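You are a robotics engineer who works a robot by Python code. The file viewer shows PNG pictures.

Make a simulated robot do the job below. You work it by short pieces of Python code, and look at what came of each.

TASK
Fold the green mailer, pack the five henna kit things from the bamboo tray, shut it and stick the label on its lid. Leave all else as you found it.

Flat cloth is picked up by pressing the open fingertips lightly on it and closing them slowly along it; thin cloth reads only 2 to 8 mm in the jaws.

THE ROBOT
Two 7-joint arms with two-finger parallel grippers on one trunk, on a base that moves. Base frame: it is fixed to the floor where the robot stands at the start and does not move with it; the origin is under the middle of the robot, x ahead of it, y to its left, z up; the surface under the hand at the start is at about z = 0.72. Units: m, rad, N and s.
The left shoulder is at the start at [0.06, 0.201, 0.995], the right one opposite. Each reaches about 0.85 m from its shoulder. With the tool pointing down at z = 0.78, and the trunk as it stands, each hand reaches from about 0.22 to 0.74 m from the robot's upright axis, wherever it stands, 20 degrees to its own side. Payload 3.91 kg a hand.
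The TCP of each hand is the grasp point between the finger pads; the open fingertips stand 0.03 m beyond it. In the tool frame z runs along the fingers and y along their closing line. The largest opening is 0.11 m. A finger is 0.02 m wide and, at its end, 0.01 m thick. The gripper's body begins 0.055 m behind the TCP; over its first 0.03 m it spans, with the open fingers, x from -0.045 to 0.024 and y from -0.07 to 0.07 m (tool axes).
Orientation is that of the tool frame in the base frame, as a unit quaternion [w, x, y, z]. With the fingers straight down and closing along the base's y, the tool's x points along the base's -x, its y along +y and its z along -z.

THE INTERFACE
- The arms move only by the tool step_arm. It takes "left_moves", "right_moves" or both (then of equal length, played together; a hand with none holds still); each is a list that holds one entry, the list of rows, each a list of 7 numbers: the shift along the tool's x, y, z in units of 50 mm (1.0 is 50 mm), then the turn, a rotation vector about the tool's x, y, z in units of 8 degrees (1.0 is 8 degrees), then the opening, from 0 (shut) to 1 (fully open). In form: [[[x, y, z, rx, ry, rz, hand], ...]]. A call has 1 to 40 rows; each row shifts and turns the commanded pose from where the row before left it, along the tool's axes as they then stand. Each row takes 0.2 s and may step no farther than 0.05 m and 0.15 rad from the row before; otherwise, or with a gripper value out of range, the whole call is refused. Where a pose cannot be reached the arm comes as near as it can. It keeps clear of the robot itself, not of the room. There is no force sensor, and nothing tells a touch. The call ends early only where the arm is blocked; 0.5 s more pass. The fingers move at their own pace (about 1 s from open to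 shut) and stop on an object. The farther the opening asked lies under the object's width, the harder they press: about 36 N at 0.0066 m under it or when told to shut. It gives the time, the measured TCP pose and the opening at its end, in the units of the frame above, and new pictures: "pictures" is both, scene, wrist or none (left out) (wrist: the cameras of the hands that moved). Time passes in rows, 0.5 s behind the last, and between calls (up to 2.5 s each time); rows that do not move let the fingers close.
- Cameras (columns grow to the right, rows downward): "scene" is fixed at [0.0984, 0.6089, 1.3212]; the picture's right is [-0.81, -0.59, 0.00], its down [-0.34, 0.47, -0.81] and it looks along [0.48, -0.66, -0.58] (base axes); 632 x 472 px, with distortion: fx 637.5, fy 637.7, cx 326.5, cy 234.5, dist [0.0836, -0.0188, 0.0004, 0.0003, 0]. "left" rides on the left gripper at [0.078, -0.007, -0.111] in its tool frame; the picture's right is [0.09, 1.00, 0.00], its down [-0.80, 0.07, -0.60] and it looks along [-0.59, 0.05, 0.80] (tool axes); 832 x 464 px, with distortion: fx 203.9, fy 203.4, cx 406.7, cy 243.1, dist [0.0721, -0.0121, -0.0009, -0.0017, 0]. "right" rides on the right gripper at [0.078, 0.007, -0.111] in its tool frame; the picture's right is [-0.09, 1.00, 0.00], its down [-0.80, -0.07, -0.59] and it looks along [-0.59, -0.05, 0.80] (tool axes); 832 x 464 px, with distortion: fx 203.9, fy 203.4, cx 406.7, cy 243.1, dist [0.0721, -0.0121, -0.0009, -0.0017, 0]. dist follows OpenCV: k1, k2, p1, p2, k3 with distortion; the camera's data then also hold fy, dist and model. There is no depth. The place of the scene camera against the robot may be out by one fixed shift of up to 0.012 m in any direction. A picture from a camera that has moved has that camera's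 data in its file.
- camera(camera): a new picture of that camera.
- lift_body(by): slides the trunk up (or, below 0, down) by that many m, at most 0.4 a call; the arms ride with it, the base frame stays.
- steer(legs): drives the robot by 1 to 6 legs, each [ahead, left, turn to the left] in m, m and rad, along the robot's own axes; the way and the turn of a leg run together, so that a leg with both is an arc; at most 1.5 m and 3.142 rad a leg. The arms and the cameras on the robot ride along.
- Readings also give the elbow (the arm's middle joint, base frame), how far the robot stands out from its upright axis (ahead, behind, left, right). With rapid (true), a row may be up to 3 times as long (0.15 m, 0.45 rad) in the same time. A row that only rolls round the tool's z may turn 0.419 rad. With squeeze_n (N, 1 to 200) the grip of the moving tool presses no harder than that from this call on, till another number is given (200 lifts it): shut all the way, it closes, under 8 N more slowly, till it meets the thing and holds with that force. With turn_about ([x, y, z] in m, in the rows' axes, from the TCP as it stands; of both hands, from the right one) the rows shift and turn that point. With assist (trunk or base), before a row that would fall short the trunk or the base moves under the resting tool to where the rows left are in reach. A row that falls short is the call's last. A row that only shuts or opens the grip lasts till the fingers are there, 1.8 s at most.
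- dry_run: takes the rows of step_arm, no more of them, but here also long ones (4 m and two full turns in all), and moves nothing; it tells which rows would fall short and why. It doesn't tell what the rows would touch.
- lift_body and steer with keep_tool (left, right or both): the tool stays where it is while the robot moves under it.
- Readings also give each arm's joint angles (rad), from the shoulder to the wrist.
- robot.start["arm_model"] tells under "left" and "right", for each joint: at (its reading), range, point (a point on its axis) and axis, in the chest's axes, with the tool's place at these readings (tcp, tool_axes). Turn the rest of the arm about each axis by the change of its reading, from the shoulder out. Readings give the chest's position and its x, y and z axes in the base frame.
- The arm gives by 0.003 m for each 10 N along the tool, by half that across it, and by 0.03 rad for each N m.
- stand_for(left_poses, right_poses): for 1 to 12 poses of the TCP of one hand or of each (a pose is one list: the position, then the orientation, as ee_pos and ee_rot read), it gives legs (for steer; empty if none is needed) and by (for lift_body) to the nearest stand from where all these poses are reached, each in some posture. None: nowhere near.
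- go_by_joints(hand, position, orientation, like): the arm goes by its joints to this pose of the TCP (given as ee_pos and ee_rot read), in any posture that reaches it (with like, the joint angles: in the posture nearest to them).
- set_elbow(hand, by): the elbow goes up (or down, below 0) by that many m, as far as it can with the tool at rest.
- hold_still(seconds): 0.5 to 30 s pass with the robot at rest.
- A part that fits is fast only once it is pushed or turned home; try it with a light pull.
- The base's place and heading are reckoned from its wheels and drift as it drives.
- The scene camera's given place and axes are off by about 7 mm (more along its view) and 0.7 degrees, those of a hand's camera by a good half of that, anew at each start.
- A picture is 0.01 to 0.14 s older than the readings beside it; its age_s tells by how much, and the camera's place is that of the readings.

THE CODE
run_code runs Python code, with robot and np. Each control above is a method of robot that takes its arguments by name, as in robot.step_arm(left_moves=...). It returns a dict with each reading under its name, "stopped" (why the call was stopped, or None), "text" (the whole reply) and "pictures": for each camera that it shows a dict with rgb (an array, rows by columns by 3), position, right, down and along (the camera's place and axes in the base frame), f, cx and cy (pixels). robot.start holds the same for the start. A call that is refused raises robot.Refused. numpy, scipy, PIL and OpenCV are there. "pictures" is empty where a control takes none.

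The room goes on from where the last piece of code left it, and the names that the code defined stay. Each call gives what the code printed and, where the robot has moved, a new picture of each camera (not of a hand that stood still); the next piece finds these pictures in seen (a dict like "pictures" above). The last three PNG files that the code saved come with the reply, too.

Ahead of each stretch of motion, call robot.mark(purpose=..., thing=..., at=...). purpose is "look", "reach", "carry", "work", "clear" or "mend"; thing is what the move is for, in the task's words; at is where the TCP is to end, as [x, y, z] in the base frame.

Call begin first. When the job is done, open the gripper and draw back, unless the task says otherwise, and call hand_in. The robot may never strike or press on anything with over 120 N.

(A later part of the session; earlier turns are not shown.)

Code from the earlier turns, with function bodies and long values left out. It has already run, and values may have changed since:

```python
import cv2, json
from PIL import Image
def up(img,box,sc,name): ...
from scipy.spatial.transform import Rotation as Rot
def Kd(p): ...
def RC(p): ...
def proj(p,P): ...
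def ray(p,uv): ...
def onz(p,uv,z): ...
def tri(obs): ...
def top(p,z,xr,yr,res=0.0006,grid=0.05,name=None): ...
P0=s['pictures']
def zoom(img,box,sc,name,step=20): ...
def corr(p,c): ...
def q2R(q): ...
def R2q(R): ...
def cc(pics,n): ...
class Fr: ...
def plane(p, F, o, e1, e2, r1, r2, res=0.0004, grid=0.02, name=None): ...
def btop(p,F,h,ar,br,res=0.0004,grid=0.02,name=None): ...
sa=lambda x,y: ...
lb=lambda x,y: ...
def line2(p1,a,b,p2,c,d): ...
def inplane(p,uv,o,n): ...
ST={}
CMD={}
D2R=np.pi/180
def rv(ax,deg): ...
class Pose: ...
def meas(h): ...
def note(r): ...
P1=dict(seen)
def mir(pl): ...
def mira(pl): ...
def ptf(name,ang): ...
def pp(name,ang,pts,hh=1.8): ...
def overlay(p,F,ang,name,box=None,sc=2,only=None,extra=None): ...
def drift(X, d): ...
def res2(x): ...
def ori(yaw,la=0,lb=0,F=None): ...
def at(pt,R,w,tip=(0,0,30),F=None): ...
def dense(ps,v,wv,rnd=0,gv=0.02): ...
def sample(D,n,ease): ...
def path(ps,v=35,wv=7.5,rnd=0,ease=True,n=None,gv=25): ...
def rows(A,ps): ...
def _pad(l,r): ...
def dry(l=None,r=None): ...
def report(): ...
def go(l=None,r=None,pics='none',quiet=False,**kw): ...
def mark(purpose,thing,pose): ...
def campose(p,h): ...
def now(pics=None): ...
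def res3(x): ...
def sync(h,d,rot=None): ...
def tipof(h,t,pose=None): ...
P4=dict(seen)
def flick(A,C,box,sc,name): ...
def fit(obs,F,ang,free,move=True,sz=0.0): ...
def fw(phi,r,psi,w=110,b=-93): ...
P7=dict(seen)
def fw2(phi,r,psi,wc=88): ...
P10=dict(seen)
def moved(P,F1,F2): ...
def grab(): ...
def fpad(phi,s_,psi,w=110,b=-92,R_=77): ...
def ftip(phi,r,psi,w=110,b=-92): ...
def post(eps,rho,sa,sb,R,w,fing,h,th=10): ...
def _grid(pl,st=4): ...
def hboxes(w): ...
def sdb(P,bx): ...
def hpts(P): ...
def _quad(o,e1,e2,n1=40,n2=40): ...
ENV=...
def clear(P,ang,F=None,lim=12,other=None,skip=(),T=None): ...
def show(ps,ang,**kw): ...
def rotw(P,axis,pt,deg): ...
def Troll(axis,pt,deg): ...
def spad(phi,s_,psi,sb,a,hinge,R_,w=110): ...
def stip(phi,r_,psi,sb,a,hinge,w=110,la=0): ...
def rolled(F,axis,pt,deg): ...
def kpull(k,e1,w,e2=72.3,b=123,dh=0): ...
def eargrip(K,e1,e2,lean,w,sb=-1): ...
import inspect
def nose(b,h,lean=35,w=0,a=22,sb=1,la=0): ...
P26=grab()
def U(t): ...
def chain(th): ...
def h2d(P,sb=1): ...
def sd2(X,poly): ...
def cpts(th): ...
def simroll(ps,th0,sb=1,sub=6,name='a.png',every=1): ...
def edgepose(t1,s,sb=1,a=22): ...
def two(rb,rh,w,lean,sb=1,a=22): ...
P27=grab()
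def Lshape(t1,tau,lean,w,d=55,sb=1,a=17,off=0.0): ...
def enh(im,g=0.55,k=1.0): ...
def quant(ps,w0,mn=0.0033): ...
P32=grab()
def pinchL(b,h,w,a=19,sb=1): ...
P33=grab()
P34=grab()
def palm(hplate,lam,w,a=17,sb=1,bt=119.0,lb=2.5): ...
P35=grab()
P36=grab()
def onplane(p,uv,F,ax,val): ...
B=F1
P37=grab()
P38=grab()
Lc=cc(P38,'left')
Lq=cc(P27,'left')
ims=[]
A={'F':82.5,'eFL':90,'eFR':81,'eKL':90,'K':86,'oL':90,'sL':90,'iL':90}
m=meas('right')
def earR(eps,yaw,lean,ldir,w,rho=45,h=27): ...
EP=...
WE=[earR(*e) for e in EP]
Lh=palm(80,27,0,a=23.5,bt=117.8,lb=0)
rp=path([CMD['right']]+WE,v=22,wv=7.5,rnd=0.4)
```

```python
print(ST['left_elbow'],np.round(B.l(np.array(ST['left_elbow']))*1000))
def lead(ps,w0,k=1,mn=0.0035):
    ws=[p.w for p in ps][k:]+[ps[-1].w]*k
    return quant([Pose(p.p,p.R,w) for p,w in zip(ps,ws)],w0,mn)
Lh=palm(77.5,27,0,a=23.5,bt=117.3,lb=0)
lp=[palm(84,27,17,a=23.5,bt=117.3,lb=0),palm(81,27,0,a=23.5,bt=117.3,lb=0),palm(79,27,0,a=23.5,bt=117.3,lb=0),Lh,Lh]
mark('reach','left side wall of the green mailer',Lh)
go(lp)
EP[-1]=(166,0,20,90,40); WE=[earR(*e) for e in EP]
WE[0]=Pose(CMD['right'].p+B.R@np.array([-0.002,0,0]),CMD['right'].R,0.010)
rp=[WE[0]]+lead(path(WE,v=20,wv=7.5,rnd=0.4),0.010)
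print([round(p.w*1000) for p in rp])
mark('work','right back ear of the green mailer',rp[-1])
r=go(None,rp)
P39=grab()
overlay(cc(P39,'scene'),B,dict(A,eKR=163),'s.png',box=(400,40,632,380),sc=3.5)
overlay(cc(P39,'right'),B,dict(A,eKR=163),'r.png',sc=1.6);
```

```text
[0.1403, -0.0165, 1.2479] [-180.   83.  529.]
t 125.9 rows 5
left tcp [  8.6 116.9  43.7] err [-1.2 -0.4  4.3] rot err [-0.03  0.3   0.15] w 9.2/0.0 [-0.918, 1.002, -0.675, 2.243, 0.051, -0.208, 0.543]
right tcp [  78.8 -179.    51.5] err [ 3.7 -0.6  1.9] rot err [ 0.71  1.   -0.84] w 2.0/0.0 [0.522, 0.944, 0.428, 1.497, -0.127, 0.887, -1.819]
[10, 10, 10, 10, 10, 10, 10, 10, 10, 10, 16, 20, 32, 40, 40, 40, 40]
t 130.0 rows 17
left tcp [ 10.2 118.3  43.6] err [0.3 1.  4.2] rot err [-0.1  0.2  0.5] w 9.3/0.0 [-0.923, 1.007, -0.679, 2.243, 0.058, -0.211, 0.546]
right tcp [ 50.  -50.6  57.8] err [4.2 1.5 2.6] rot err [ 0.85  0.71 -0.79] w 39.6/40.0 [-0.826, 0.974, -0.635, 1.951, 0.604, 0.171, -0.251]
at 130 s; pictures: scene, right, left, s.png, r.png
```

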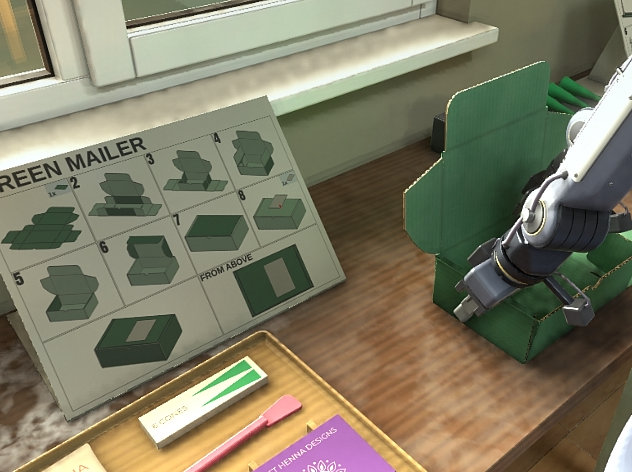

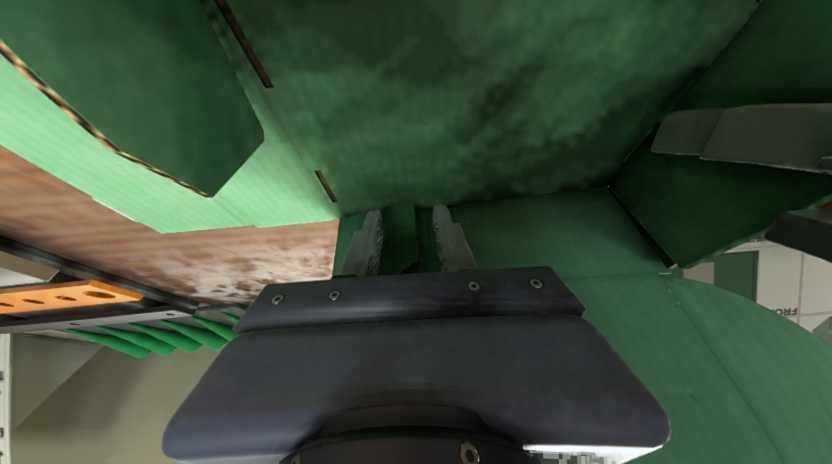

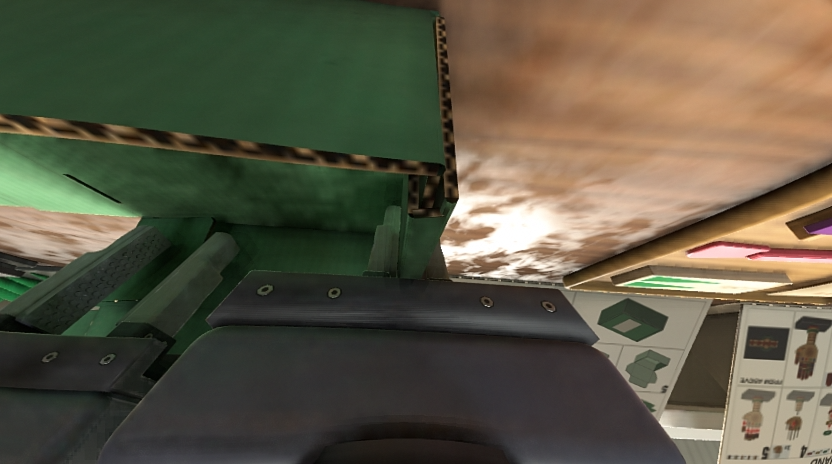

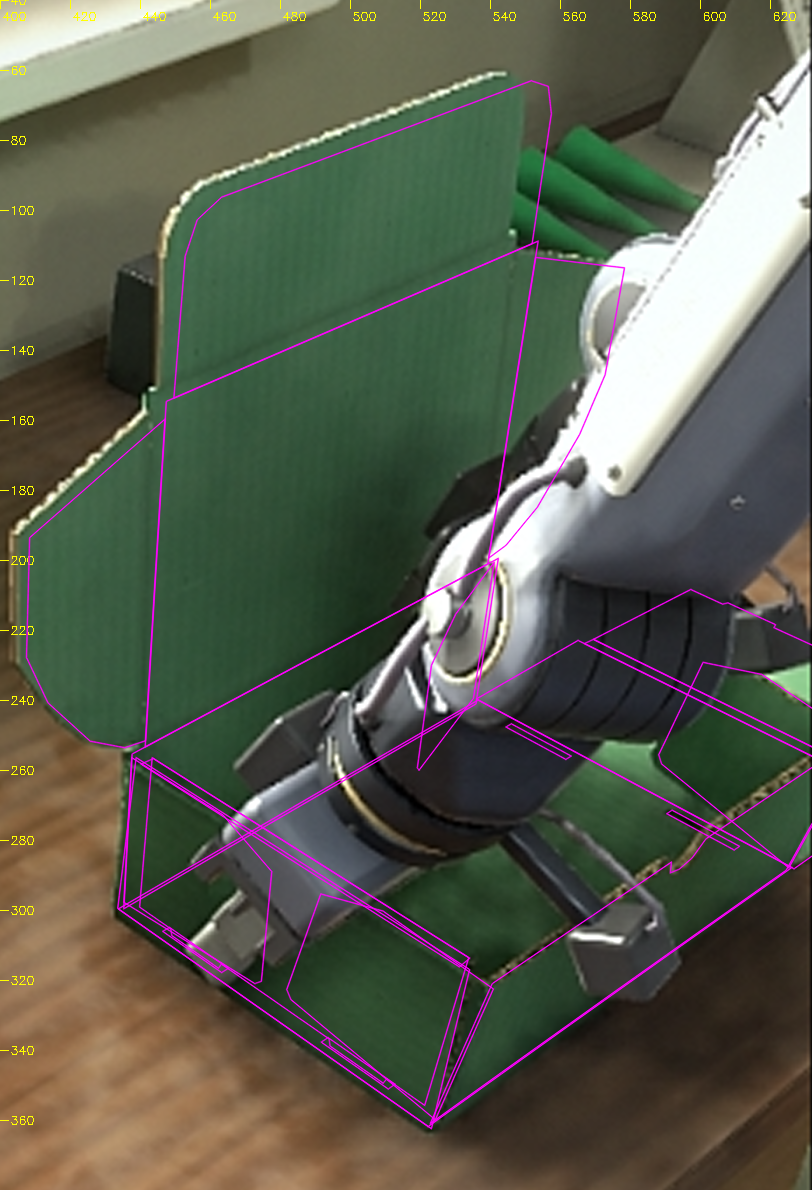

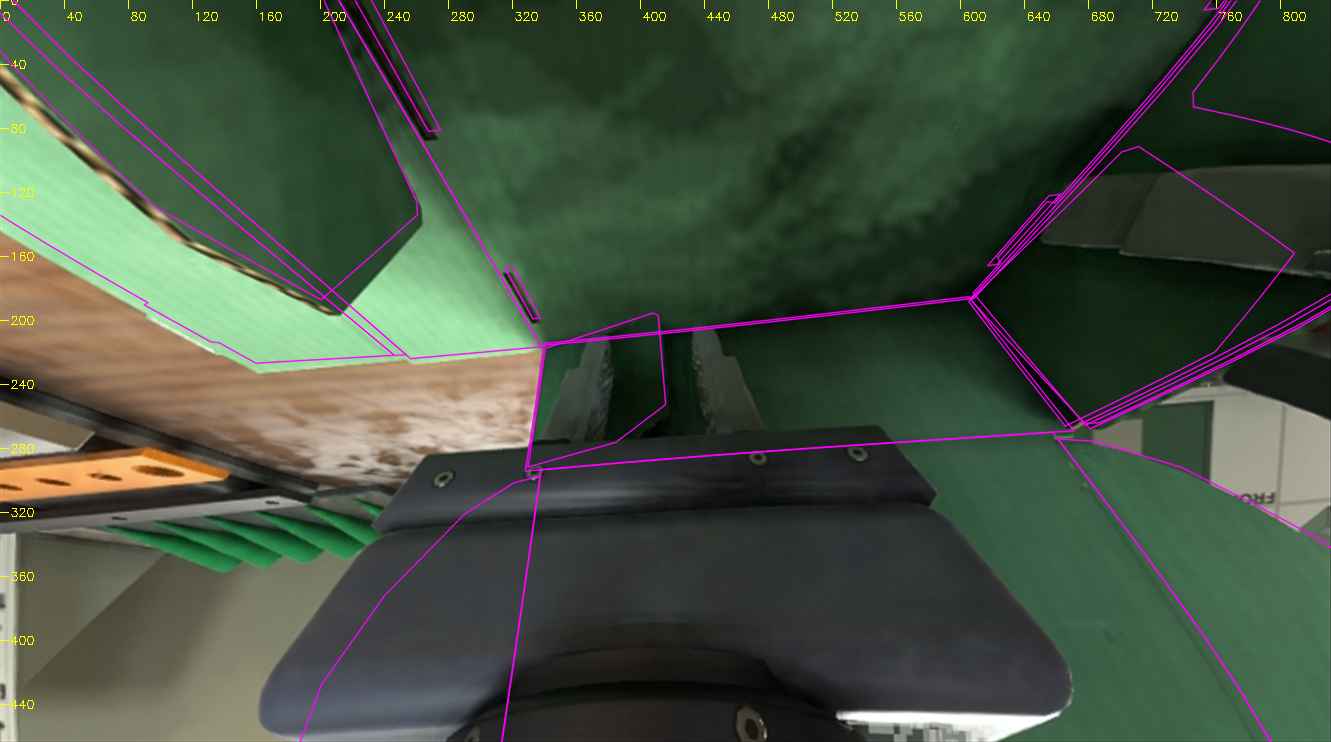

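```python
zoom(enh(P39['right']['rgb'],0.5,4),(590,0,800,200),6,'a.png',20);
```

```text
at 130 s; pictures: a.png
```

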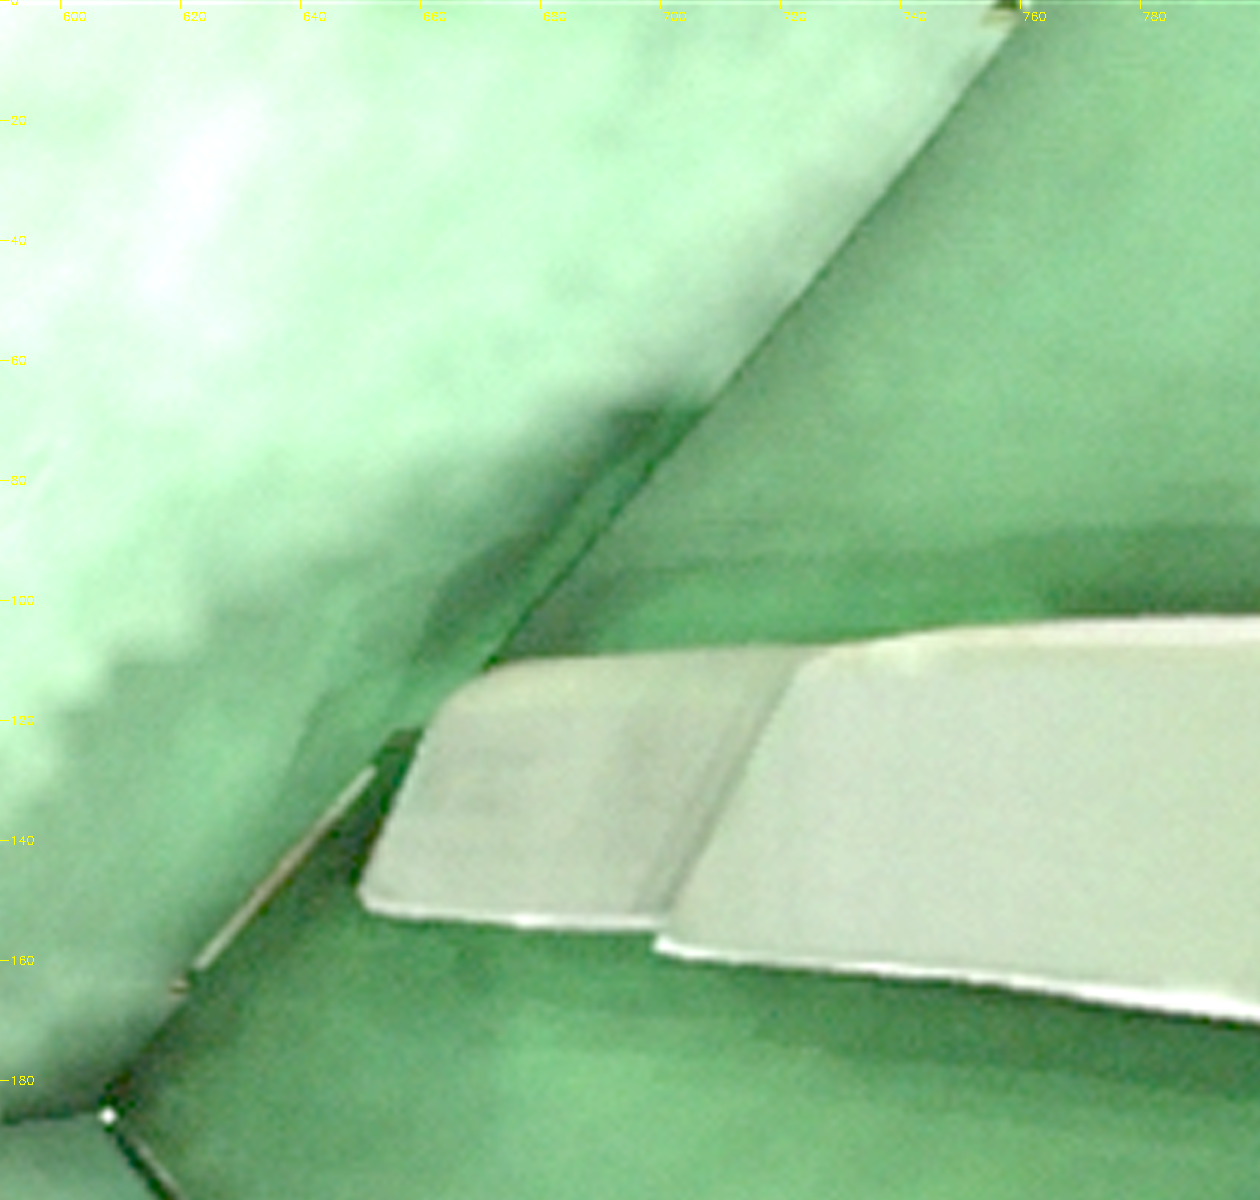

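```python
Rc=cc(P39,'right')
print('cam',np.round(B.l(Rc['position'])*1000))
Rq=dict(Rc,rgb=enh(Rc['rgb'],0.5,4))
im=plane(Rq,B,(0,0.1133,0),(0,0,1),(1,0,0),(-0.012,0.02),(-0.035,0.085),res=0.0001,grid=0.005,name='a.png')
G2=[grab()['right']['rgb'].astype(float) for _ in range(1)]
```

```text
cam [-63. -45. 138.]
at 130 s; pictures: a.png
```

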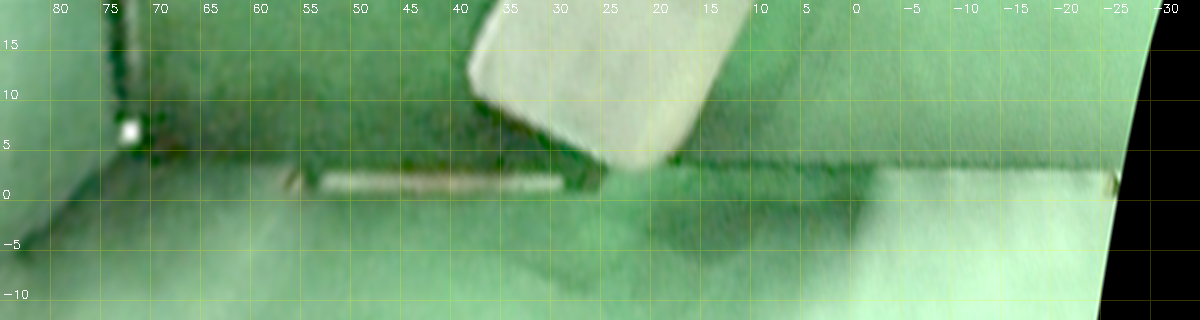

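```python
for uv in [(0,240),(60,264),(180,298),(0,290),(140,298),(105,283),(0,312)]:
    print(uv,[np.round(onplane(Rc,uv,B,2,h_)) for h_ in (5,20,35)])
ims=[]
for P in (P0,P1,P7,P10):
    if 'right' in P: ims.append(cv2.resize(P['right']['rgb'],(832,464)))
Image.fromarray(np.vstack([np.hstack(ims[:2]),np.hstack(ims[2:4])])).save('a.png')
print([np.round(B.l(P['right']['position'])*1000) for P in (P0,P1,P7,P10)])
```

```text
(0, 240) [array([  66., -418.,    5.]), array([  52., -376.,   20.]), array([  37., -334.,   35.])]
(60, 264) [array([ 109., -425.,    5.]), array([  90., -383.,   20.]), array([  71., -340.,   35.])]
(180, 298) [array([ 220., -411.,    5.]), array([ 188., -370.,   20.]), array([ 156., -329.,   35.])]
(0, 290) [array([ 151., -567.,    5.]), array([ 127., -508.,   20.]), array([ 103., -450.,   35.])]
(140, 298) [array([ 207., -455.,    5.]), array([ 177., -409.,   20.]), array([ 146., -363.,   35.])]
(105, 283) [array([ 156., -439.,    5.]), array([ 132., -395.,   20.]), array([ 107., -350.,   35.])]
(0, 312) [array([ 213., -676.,    5.]), array([ 182., -605.,   20.]), array([ 151., -534.,   35.])]
[array([   6., -267.,  291.]), array([-216., -365.,  291.]), array([ -62., -164.,  201.]), array([ -12., -170.,  203.])]
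at 130 s; pictures: a.png
```

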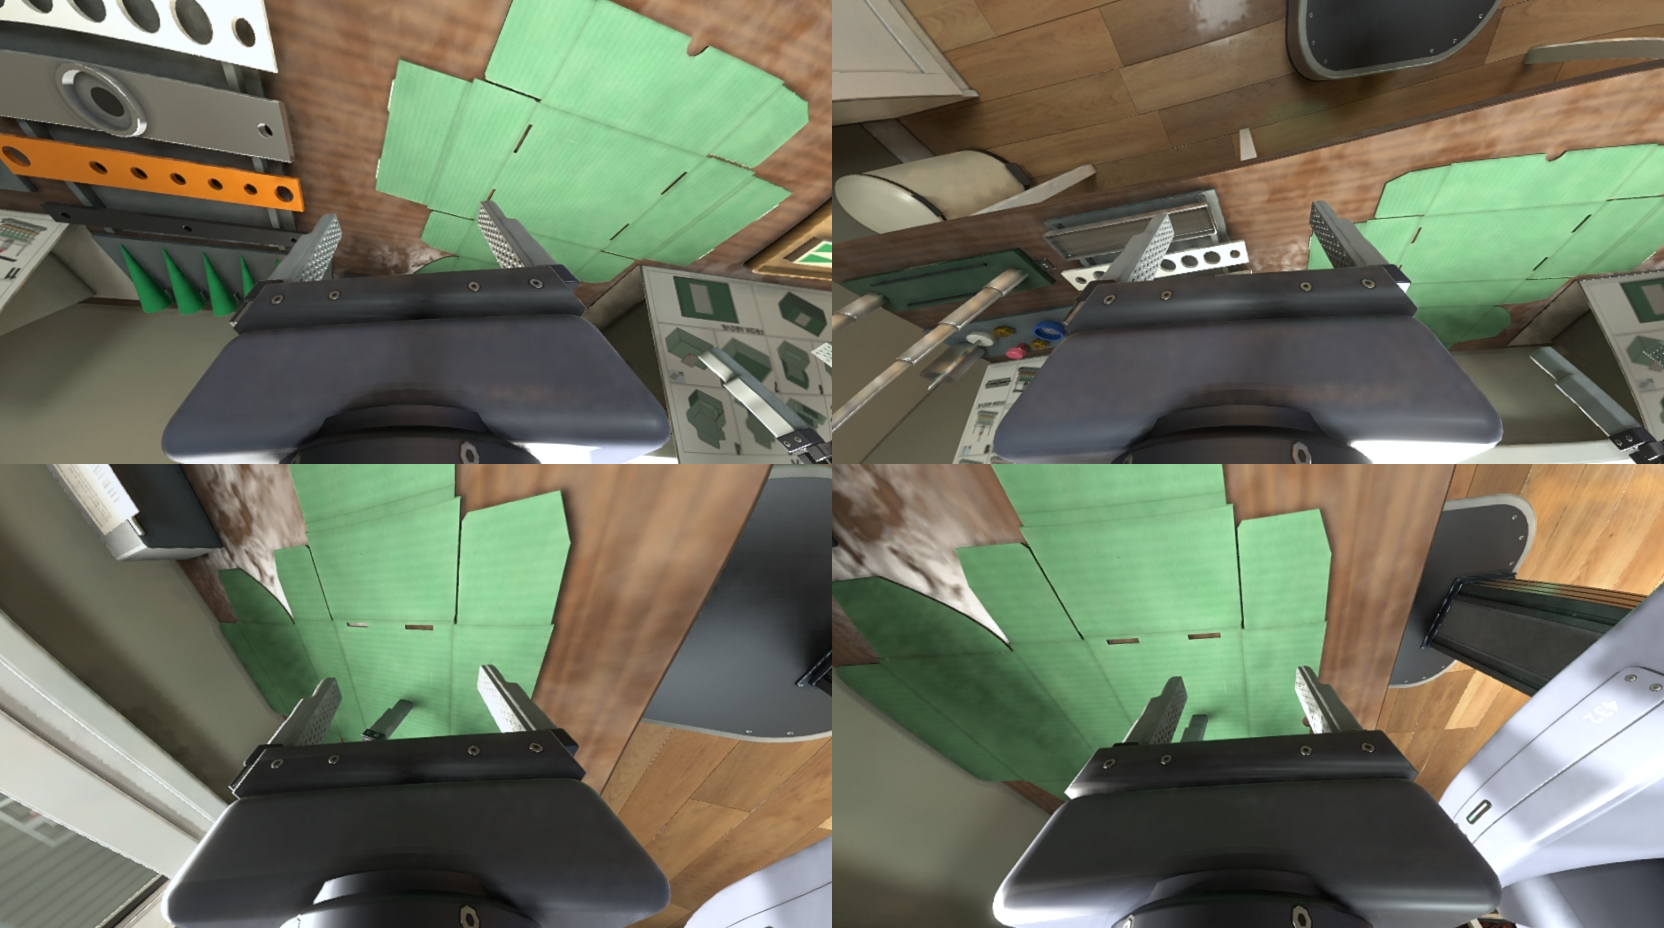

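```python
Ra=cc(P0,'right'); Rb=cc(P1,'right')
for nm,obs_ in [('white corner',[(Ra,(277,72)),(Rb,(417,264))]),('orange',[(Ra,(303,211)),(Rc,(141,299))]),('orange2',[(Ra,(300,178)),(Rc,(104,281))])]:
    X,e=tri(obs_); print(nm,np.round(B.l(X)*1000),np.round(np.array(e)*1000,1))
for uv in [(277,72),(268,0),(280,100),(293,162)]:
    print(uv,[np.round(onplane(Ra,uv,B,2,h_)) for h_ in (10,25)])
for uv in [(385,190),(398,243),(375,205),(412,240)]:
    print(uv,[np.round(onplane(Rb,uv,B,2,h_)) for h_ in (10,25)])
zoom(Rb['rgb'],(200,170,450,300),5,'a.png',20);
```

```text
white corner [  14. -392.   33.] [1.3 1.3]
orange [ 165. -392.   26.] [1.3 1.3]
orange2 [ 123. -391.   20.] [4.4 4.4]
(277, 72) [array([  15., -401.,   10.]), array([  14., -394.,   25.])]
(268, 0) [array([ -33., -398.,   10.]), array([ -31., -391.,   25.])]
(280, 100) [array([  38., -404.,   10.]), array([  36., -396.,   25.])]
(293, 162) [array([ 102., -402.,   10.]), array([  97., -395.,   25.])]
(385, 190) [array([-114., -418.,   10.]), array([-120., -415.,   25.])]
(398, 243) [array([ -18., -420.,   10.]), array([ -29., -417.,   25.])]
(375, 205) [array([ -94., -438.,   10.]), array([-101., -435.,   25.])]
(412, 240) [array([ -20., -395.,   10.]), array([ -31., -393.,   25.])]
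at 130 s; pictures: a.png
```

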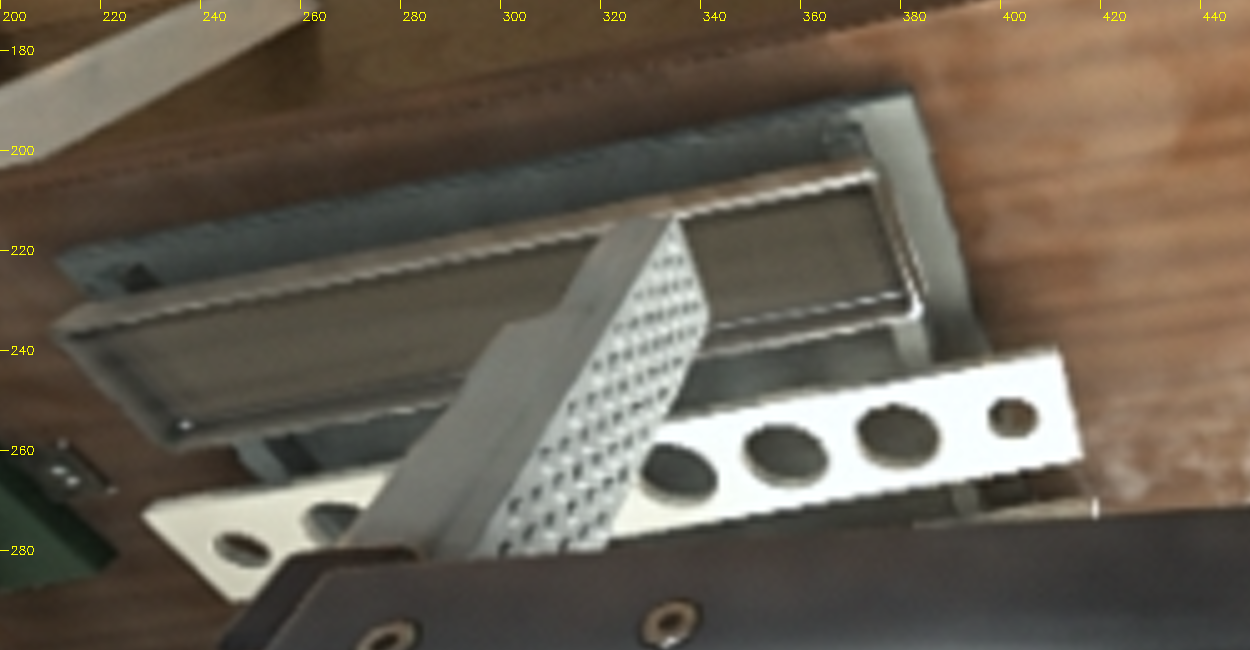

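```python
sync('right',(3.4,-0.4,1.5),(0.72,0.83,-0.84))
ga,gb=np.meshgrid(np.arange(-115,230,8),np.arange(-700,-388,8))
ENV['rtray']=B.w(np.c_[ga.ravel(),gb.ravel(),np.full(ga.size,34)]/1000)
A['eKR']=82
RW=[CMD['right'],earR(140,0,18,90,40,h=50),earR(112,0,12,90,40,rho=48,h=90),at((18,-170,122),ori(0,-4,-10),28),at((17,-265,118),ori(0,0,-24),8),nose(314,84,33,0,a=17,sb=-1),nose(274,26,33,0,a=17,sb=-1)]
rp=lead(path(RW,v=36,wv=8,rnd=0.45,gv=20),0.040,k=0)
Lflat=CMD['left']; Ltilt=rotw(Lflat,(1,0,0),(0,122.3,1.5),-8.5).sh((0,0,2.5))
n=len(rp); tl=path([Lflat,Ltilt],n=7); lp=[Lflat]*(n-11)+tl+[Ltilt]*4
Ft=rolled(B,(1,0,0),(0,122.3,0),-8.5)
for i,(P,Q) in enumerate(zip(rp,lp)):
    k=np.degrees(Rot.from_matrix(Q.R@Lflat.R.T).magnitude()); Fk=rolled(B,(1,0,0),(0,122.3,0),-k)
    print(i,np.round(B.l(P.p)*1000),round(P.w*1000),round(k,1),clear(P,dict(A,eKR=90),F=Fk,other=Q,lim=15))
dry(lp,rp)
```

```text
0 [ 41. -59.  67.] 40 0.0 
1 [ 29. -72.  92.] 40 0.0 
2 [ 24. -92. 120.] 40 0.6 eKR/tip- 11.8
3 [  20. -124.  133.] 35 2.0 
4 [  18. -157.  145.] 30 3.5 
5 [  16. -191.  150.] 25 5.0 
6 [  16. -226.  148.] 18 6.6 
7 [  17. -261.  146.] 11 7.9 
8 [  17. -294.  134.] 6 8.5 
9 [  17. -322.  113.] 0 8.5 
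10 [  17. -324.   82.] 0 8.5 
11 [  17. -307.   57.] 0 8.5 iR/fin+ 12.9
12 [  17. -299.   46.] 0 8.5 iR/fin+ 9.8; table 13.6
dry(13 rows): every row is in reach
at 130 s; pictures: scene
```

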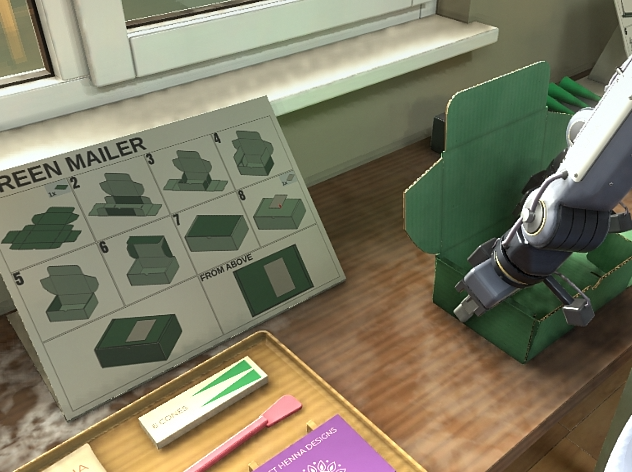

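```python
mark('reach','right side wall of the green mailer',rp[-1])
go(lp,rp)
P40=grab()
overlay(cc(P40,'scene'),Ft,A,'s.png',box=(400,40,632,380),sc=3.5)
overlay(cc(P40,'right'),Ft,A,'r.png',sc=1.6);
```

```text
t 133.1 rows 13
left tcp [  8.8 123.9  42.1] err [-1.1  1.  -0.2] rot err [ 0.43 -0.17  0.21] w 9.2/0.0 [-0.721, 0.906, -0.565, 2.292, -0.059, -0.344, 0.543]
right tcp [  18.9 -298.9   49.1] err [ 1.9 -0.2  3.3] rot err [-0.18 -0.36  0.21] w 0.0/0.0 [0.119, 0.874, -0.597, 1.538, 0.686, 1.119, -1.063]
at 133 s; pictures: scene, right, left, s.png, r.png
```

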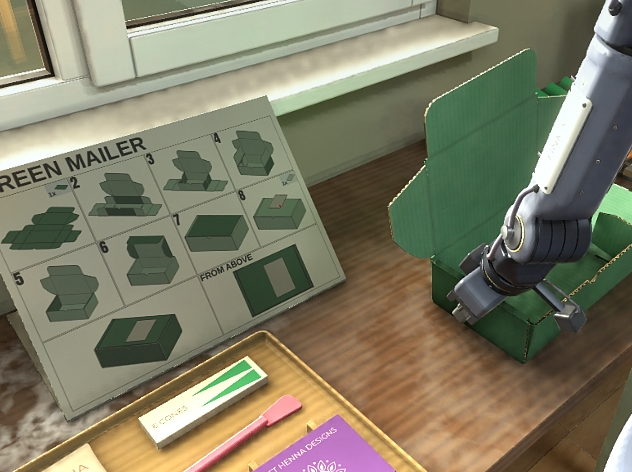

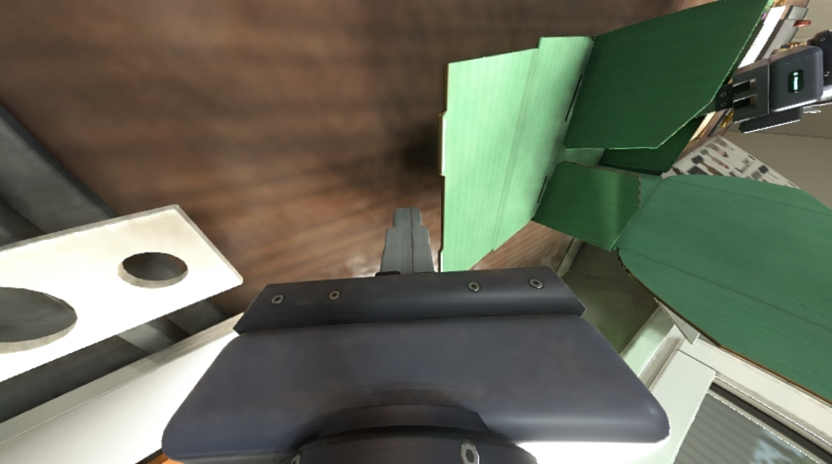

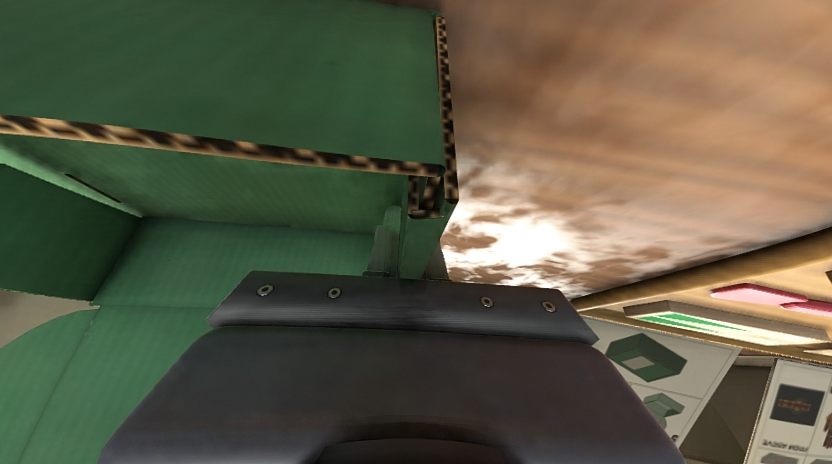

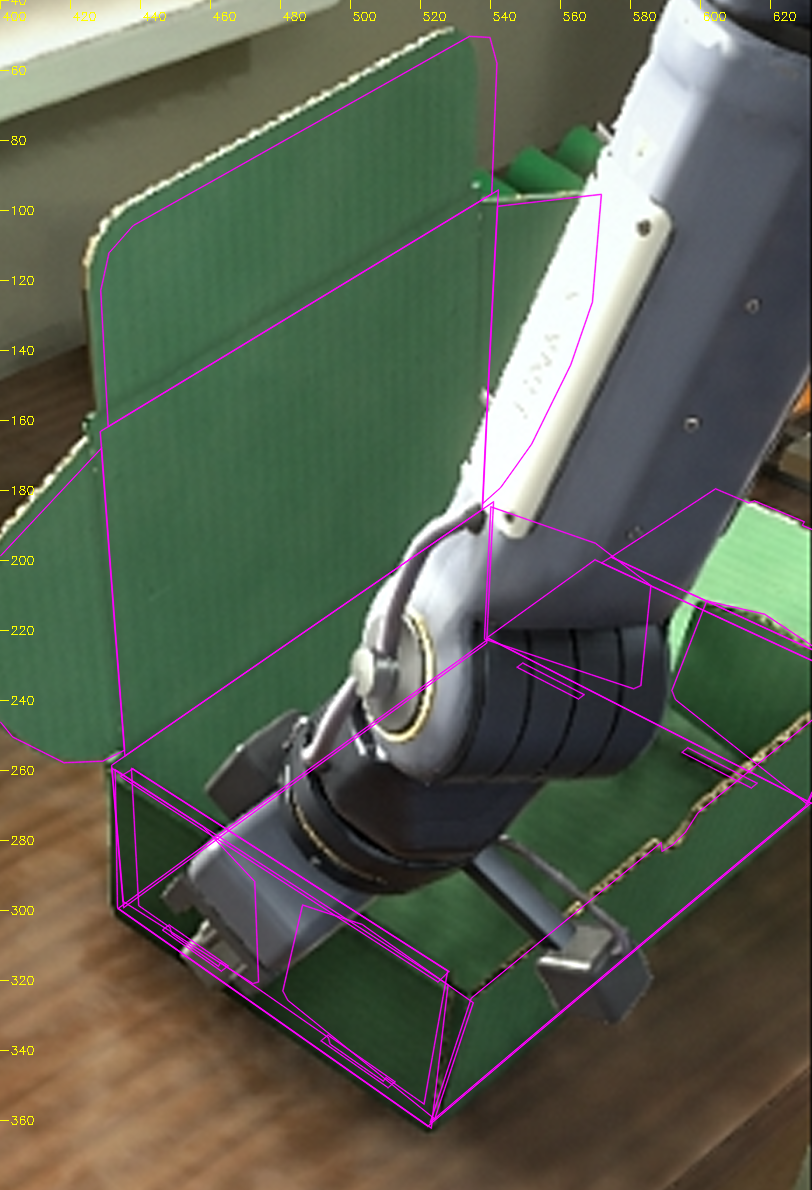

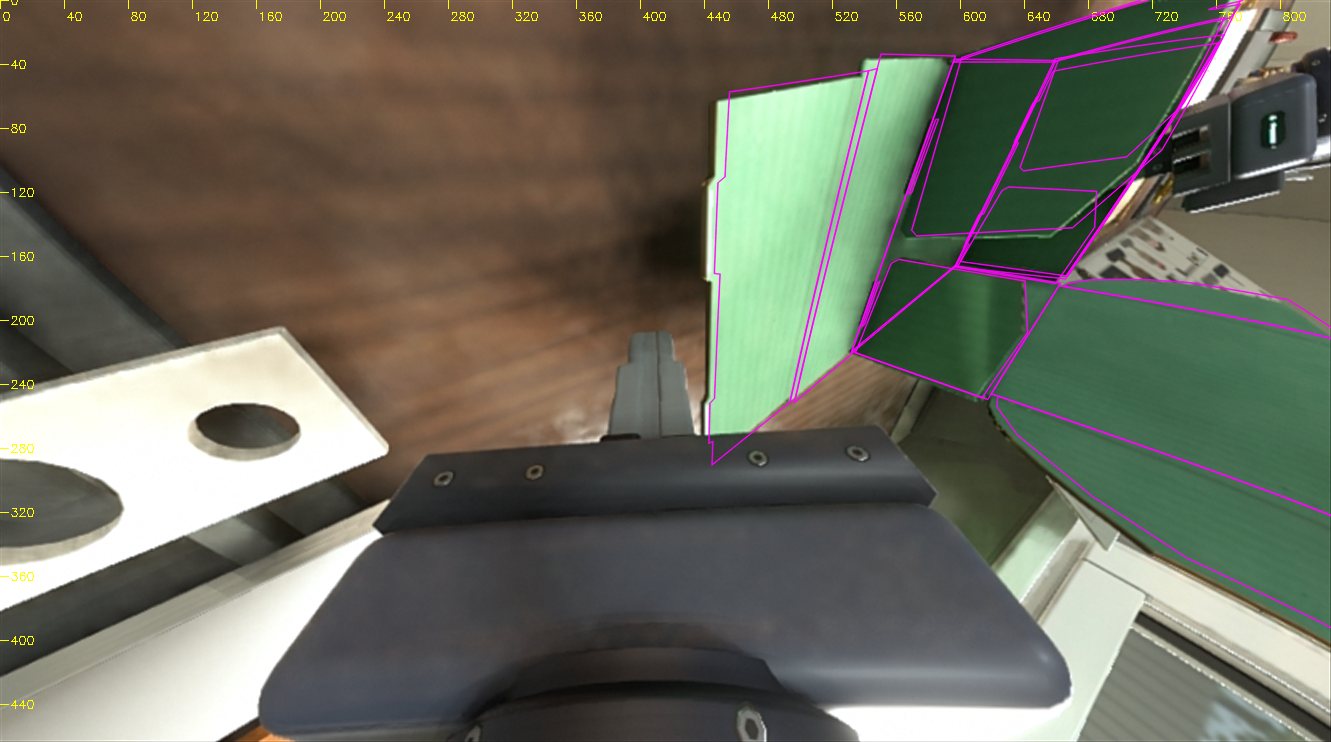

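```python
sync('right',(1.5,0,2.5),(-0.1,-0.25,0.15))
def chain(th):
    p0=np.array([121,2.7]); p1=p0+78.5*U(th[0]); p2=p1+6.5*U(th[0]+th[1]); p3=p2+75.6*U(sum(th)); return np.array([p0,p1,p2,p3])
def edgeR(t1,tau,s=20,lean=33):
    e=chain([t1,tau*0.6,tau*0.4])[3]; return at((17,-e[0],e[1]),ori(0,0,-lean),0,tip=(0,11.25,30-s))
SQ=[(28,36,33,0),(40,50,35,20),(52,62,35,44),(64,74,35,64),(76,84,33,64),(86,87,27,57),(91,88,23.5,57)]
RW=[nose(266,26,33,0,a=17,sb=-1),edgeR(16,20),edgeR(22,29)]+[Lshape(*q,sb=-1,off=0.7) for q in SQ]
for P,q in zip(RW,[(10,10),(16,20),(22,29)]+SQ):
    t1,ta=q[:2]; lpad=tipof('right',(0,-P.w*500,30),P); v=np.array([-lpad[1],lpad[2]])-np.array([121,2.7])
    print(q,'nose',tipof('right',(0,P.w*500+10,30),P),'outer pad along/off',np.round([v@U(t1),v@U(t1-90)],1),clear(P,dict(A,K=84.5,eKR=90,eFR=90,oR=t1,sR=ta*.6,iR=ta*.4),lim=10,other=Lflat))
rp=path([CMD['right'],RW[0]],n=4,ease=False)+lead(path(RW,v=14,wv=4,rnd=0.35,gv=14),0.0)
lp=path([Ltilt,Lflat.sh((0,0,-1))],n=5)
print(len(rp),[round(p.w*1000) for p in rp]); dry(lp,rp)
```

```text
(10, 10) nose [  17. -266.   26.] outer pad along/off [154.2   9. ] iR/tip+ 1.0
(16, 20) nose [  17.  -253.5   54.4] outer pad along/off [148.2  -5.6] iR/tip+ 1.0
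(22, 29) nose [  17.  -236.5   77.5] outer pad along/off [140.9 -17.9] iR/tip+ 0.9
(28, 36, 33, 0) nose [  17.  -219.3   93.6] outer pad along/off [134.3 -25.3] iR/tip+ 0.9
(40, 50, 35, 20) nose [  17.  -184.2  114.2] outer pad along/off [127.8 -15.9] iR/tip+ 2.3
(52, 62, 35, 44) nose [  17.  -147.8  121.6] outer pad along/off [113.    1.9] iR/tip+ 2.7
(64, 74, 35, 64) nose [  17.  -113.1  116.8] outer pad along/off [87.5 15.9] iR/tip+ 2.6
(76, 84, 33, 64) nose [ 17.  -85.9 105.7] outer pad along/off [67.3 10.9] iR/tip+ 2.9
(86, 87, 27, 57) nose [ 17.  -68.3  96.2] outer pad along/off [63.4  2.6] oR/tip- 3.4; sR/tip- 8.3; iR/tip+ 2.9
(91, 88, 23.5, 57) nose [ 17.  -60.4  90.7] outer pad along/off [61.2  1.9] eKR/tip- 4.1; oR/tip- 2.7; sR/tip- 9.0; iR/tip+ 2.7
23 [0, 0, 0, 0, 0, 0, 0, 0, 0, 0, 8, 17, 28, 40, 50, 57, 64, 64, 64, 57, 57, 57, 57]
dry(23 rows): every row is in reach
at 133 s; pictures: scene
```

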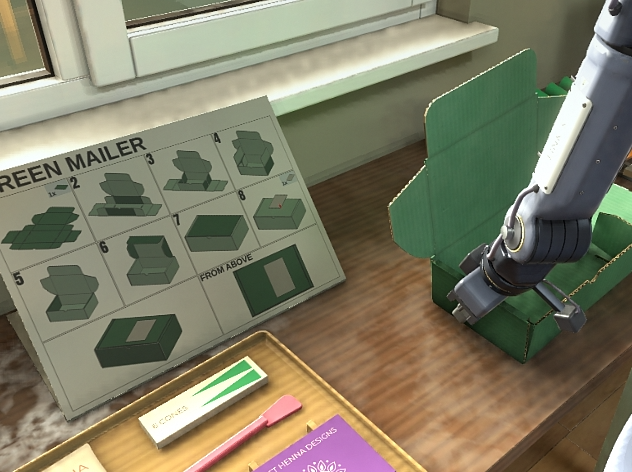

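```python
rp=path([CMD['right'],RW[0]],n=3,ease=False)+[RW[0]]*2+lead(path(RW[:6],v=15,wv=4,rnd=0.35,gv=14),0.0,k=0)
mark('work','right side wall of the green mailer',rp[-1])
go(lp,rp)
P41=grab()
A1=dict(A,K=84.5,oR=52,sR=37,iR=25)
overlay(cc(P41,'scene'),B,A1,'s.png',box=(400,40,632,380),sc=3.5)
overlay(cc(P41,'right'),B,A1,'r.png',sc=1.6);
```

```text
t 136.5 rows 16
left tcp [ 10.7 117.3  42.5] err [0.8 0.  4.1] rot err [-0.26 -0.07  0.33] w 9.2/0.0 [-0.916, 1.005, -0.674, 2.244, 0.063, -0.218, 0.536]
right tcp [  14.7 -193.   127.5] err [-2.3 -1.7 -0.3] rot err [-0.16  0.14 -0.2 ] w 43.9/44.0 [-0.169, 0.674, -0.593, 1.758, 0.674, 1.065, -0.841]
at 137 s; pictures: scene, right, left, s.png, r.png
```

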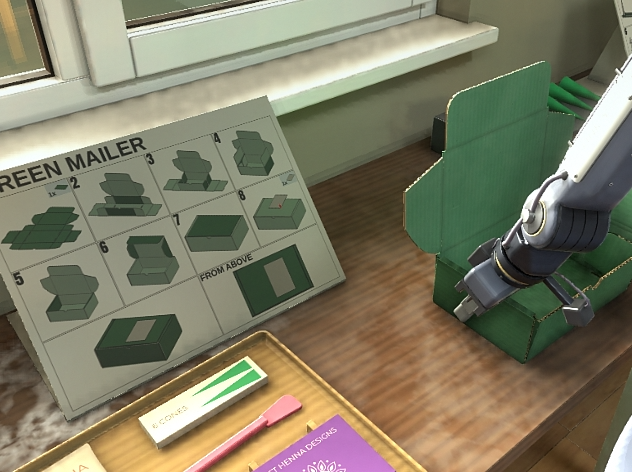

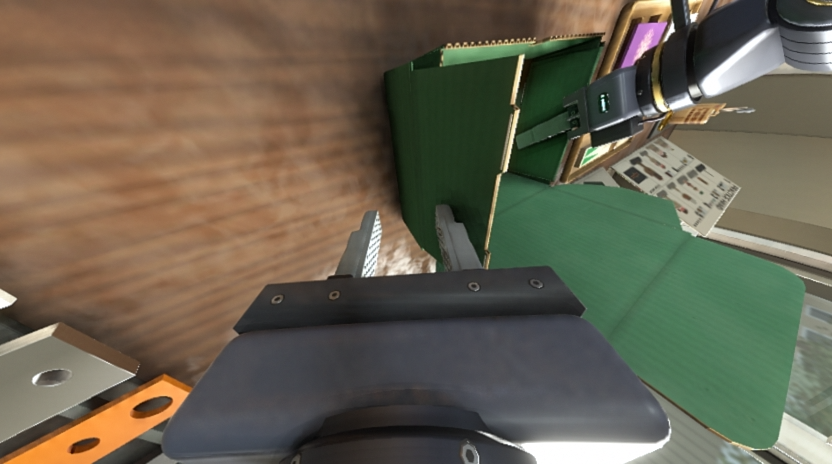

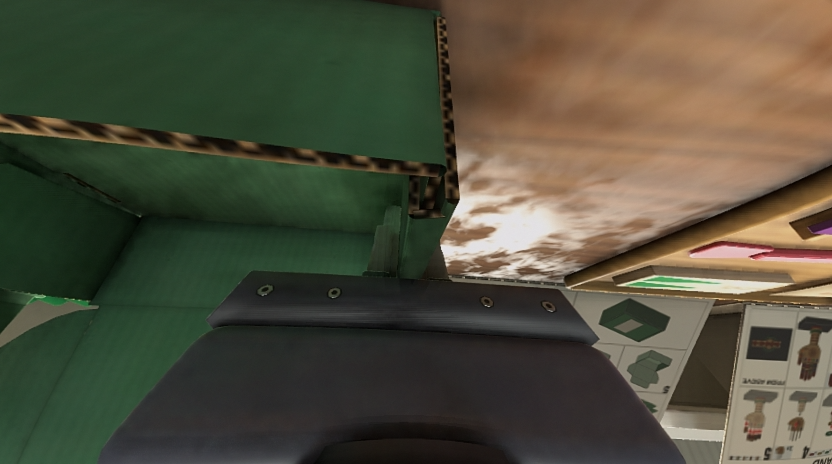

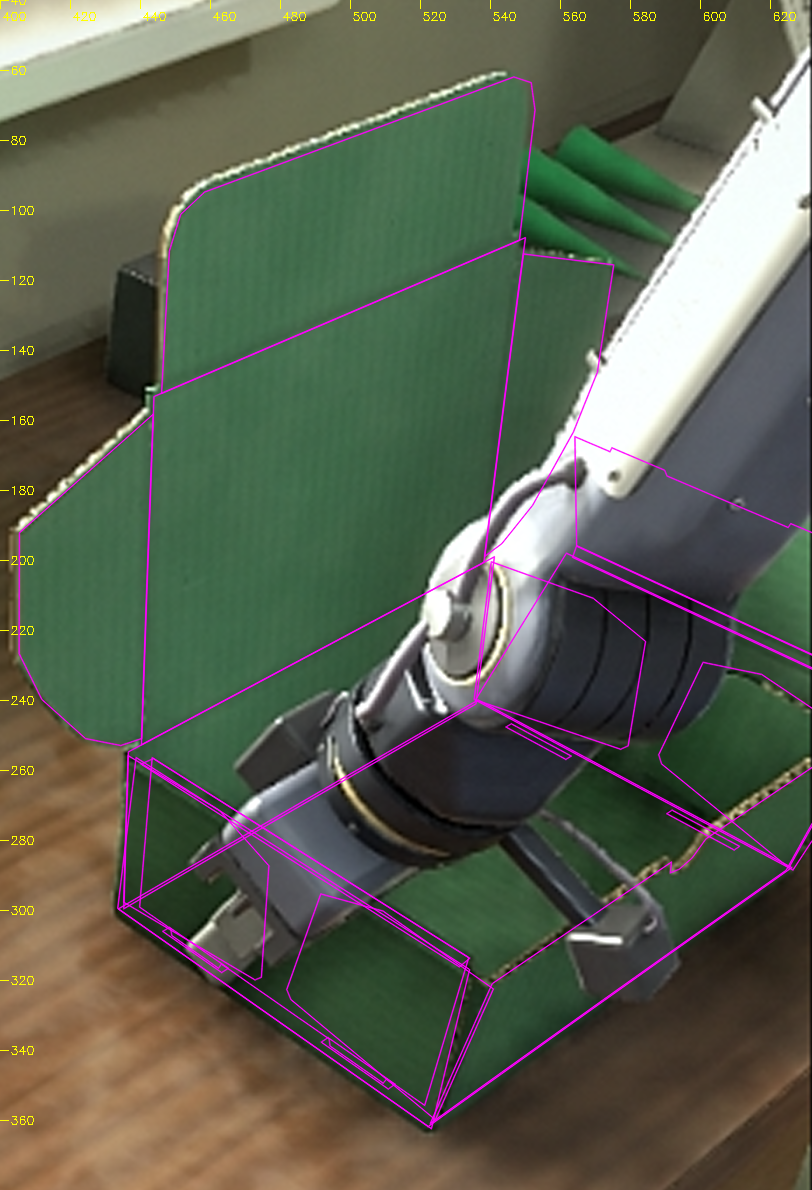

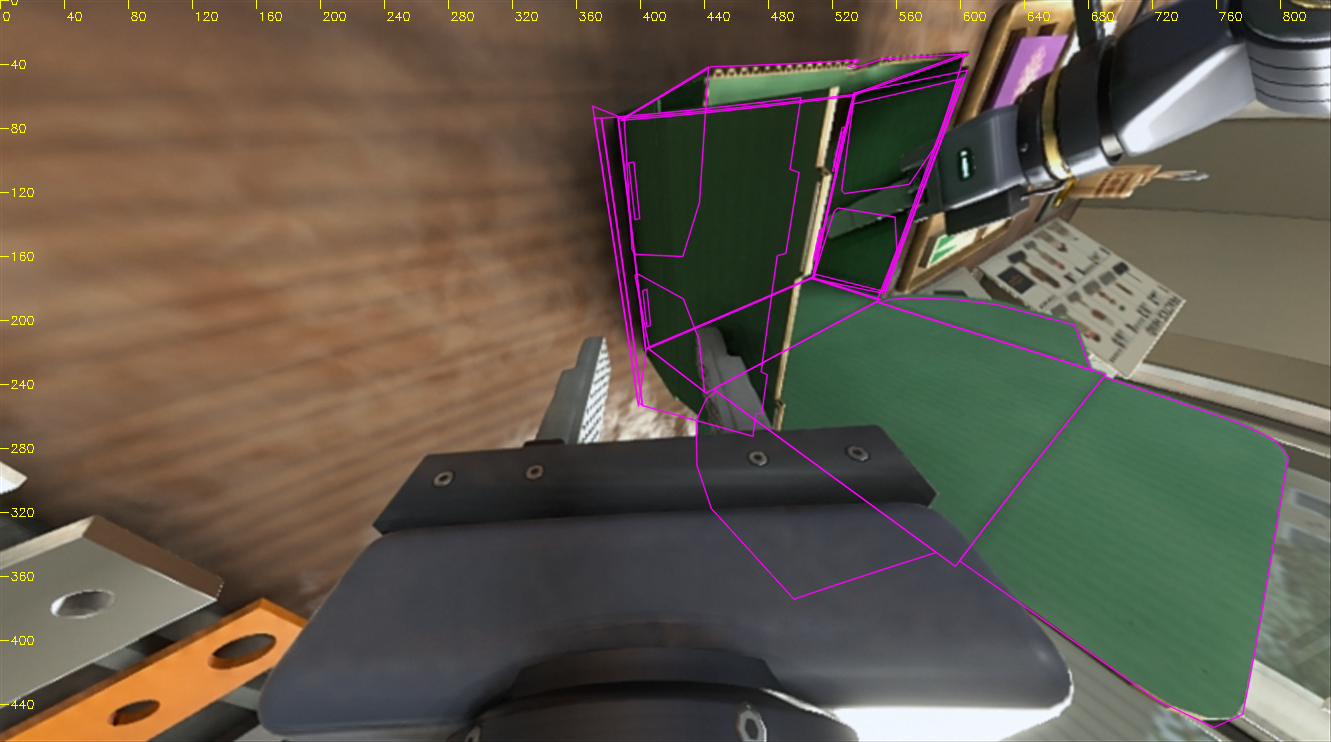

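```python
S=cc(P41,'scene'); Rc=cc(P41,'right'); Lc=cc(P41,'left')
zoom(enh(Rc['rgb'],0.55,1.5),(350,20,620,290),4.5,'a.png',20)
for nm,uv,a_ in [('iRf',(521,55),-72),('oRf',(390,68),-79.5),('oRb',(424,250),78.6),('h1f',(385,73),-79.5)]:
    print(nm,np.round(onplane(Rc,uv,B,0,a_),1))
print('nose',tipof('right',(0,32,30)))
```

```text
iRf [ -72.  -129.8  143.5]
oRf [ -79.5 -130.8   27.7]
oRb [  78.6 -142.4   77.2]
h1f [ -79.5 -105.7  -23.8]
nose [  14.9 -149.6  121.1]
at 137 s; pictures: a.png
```

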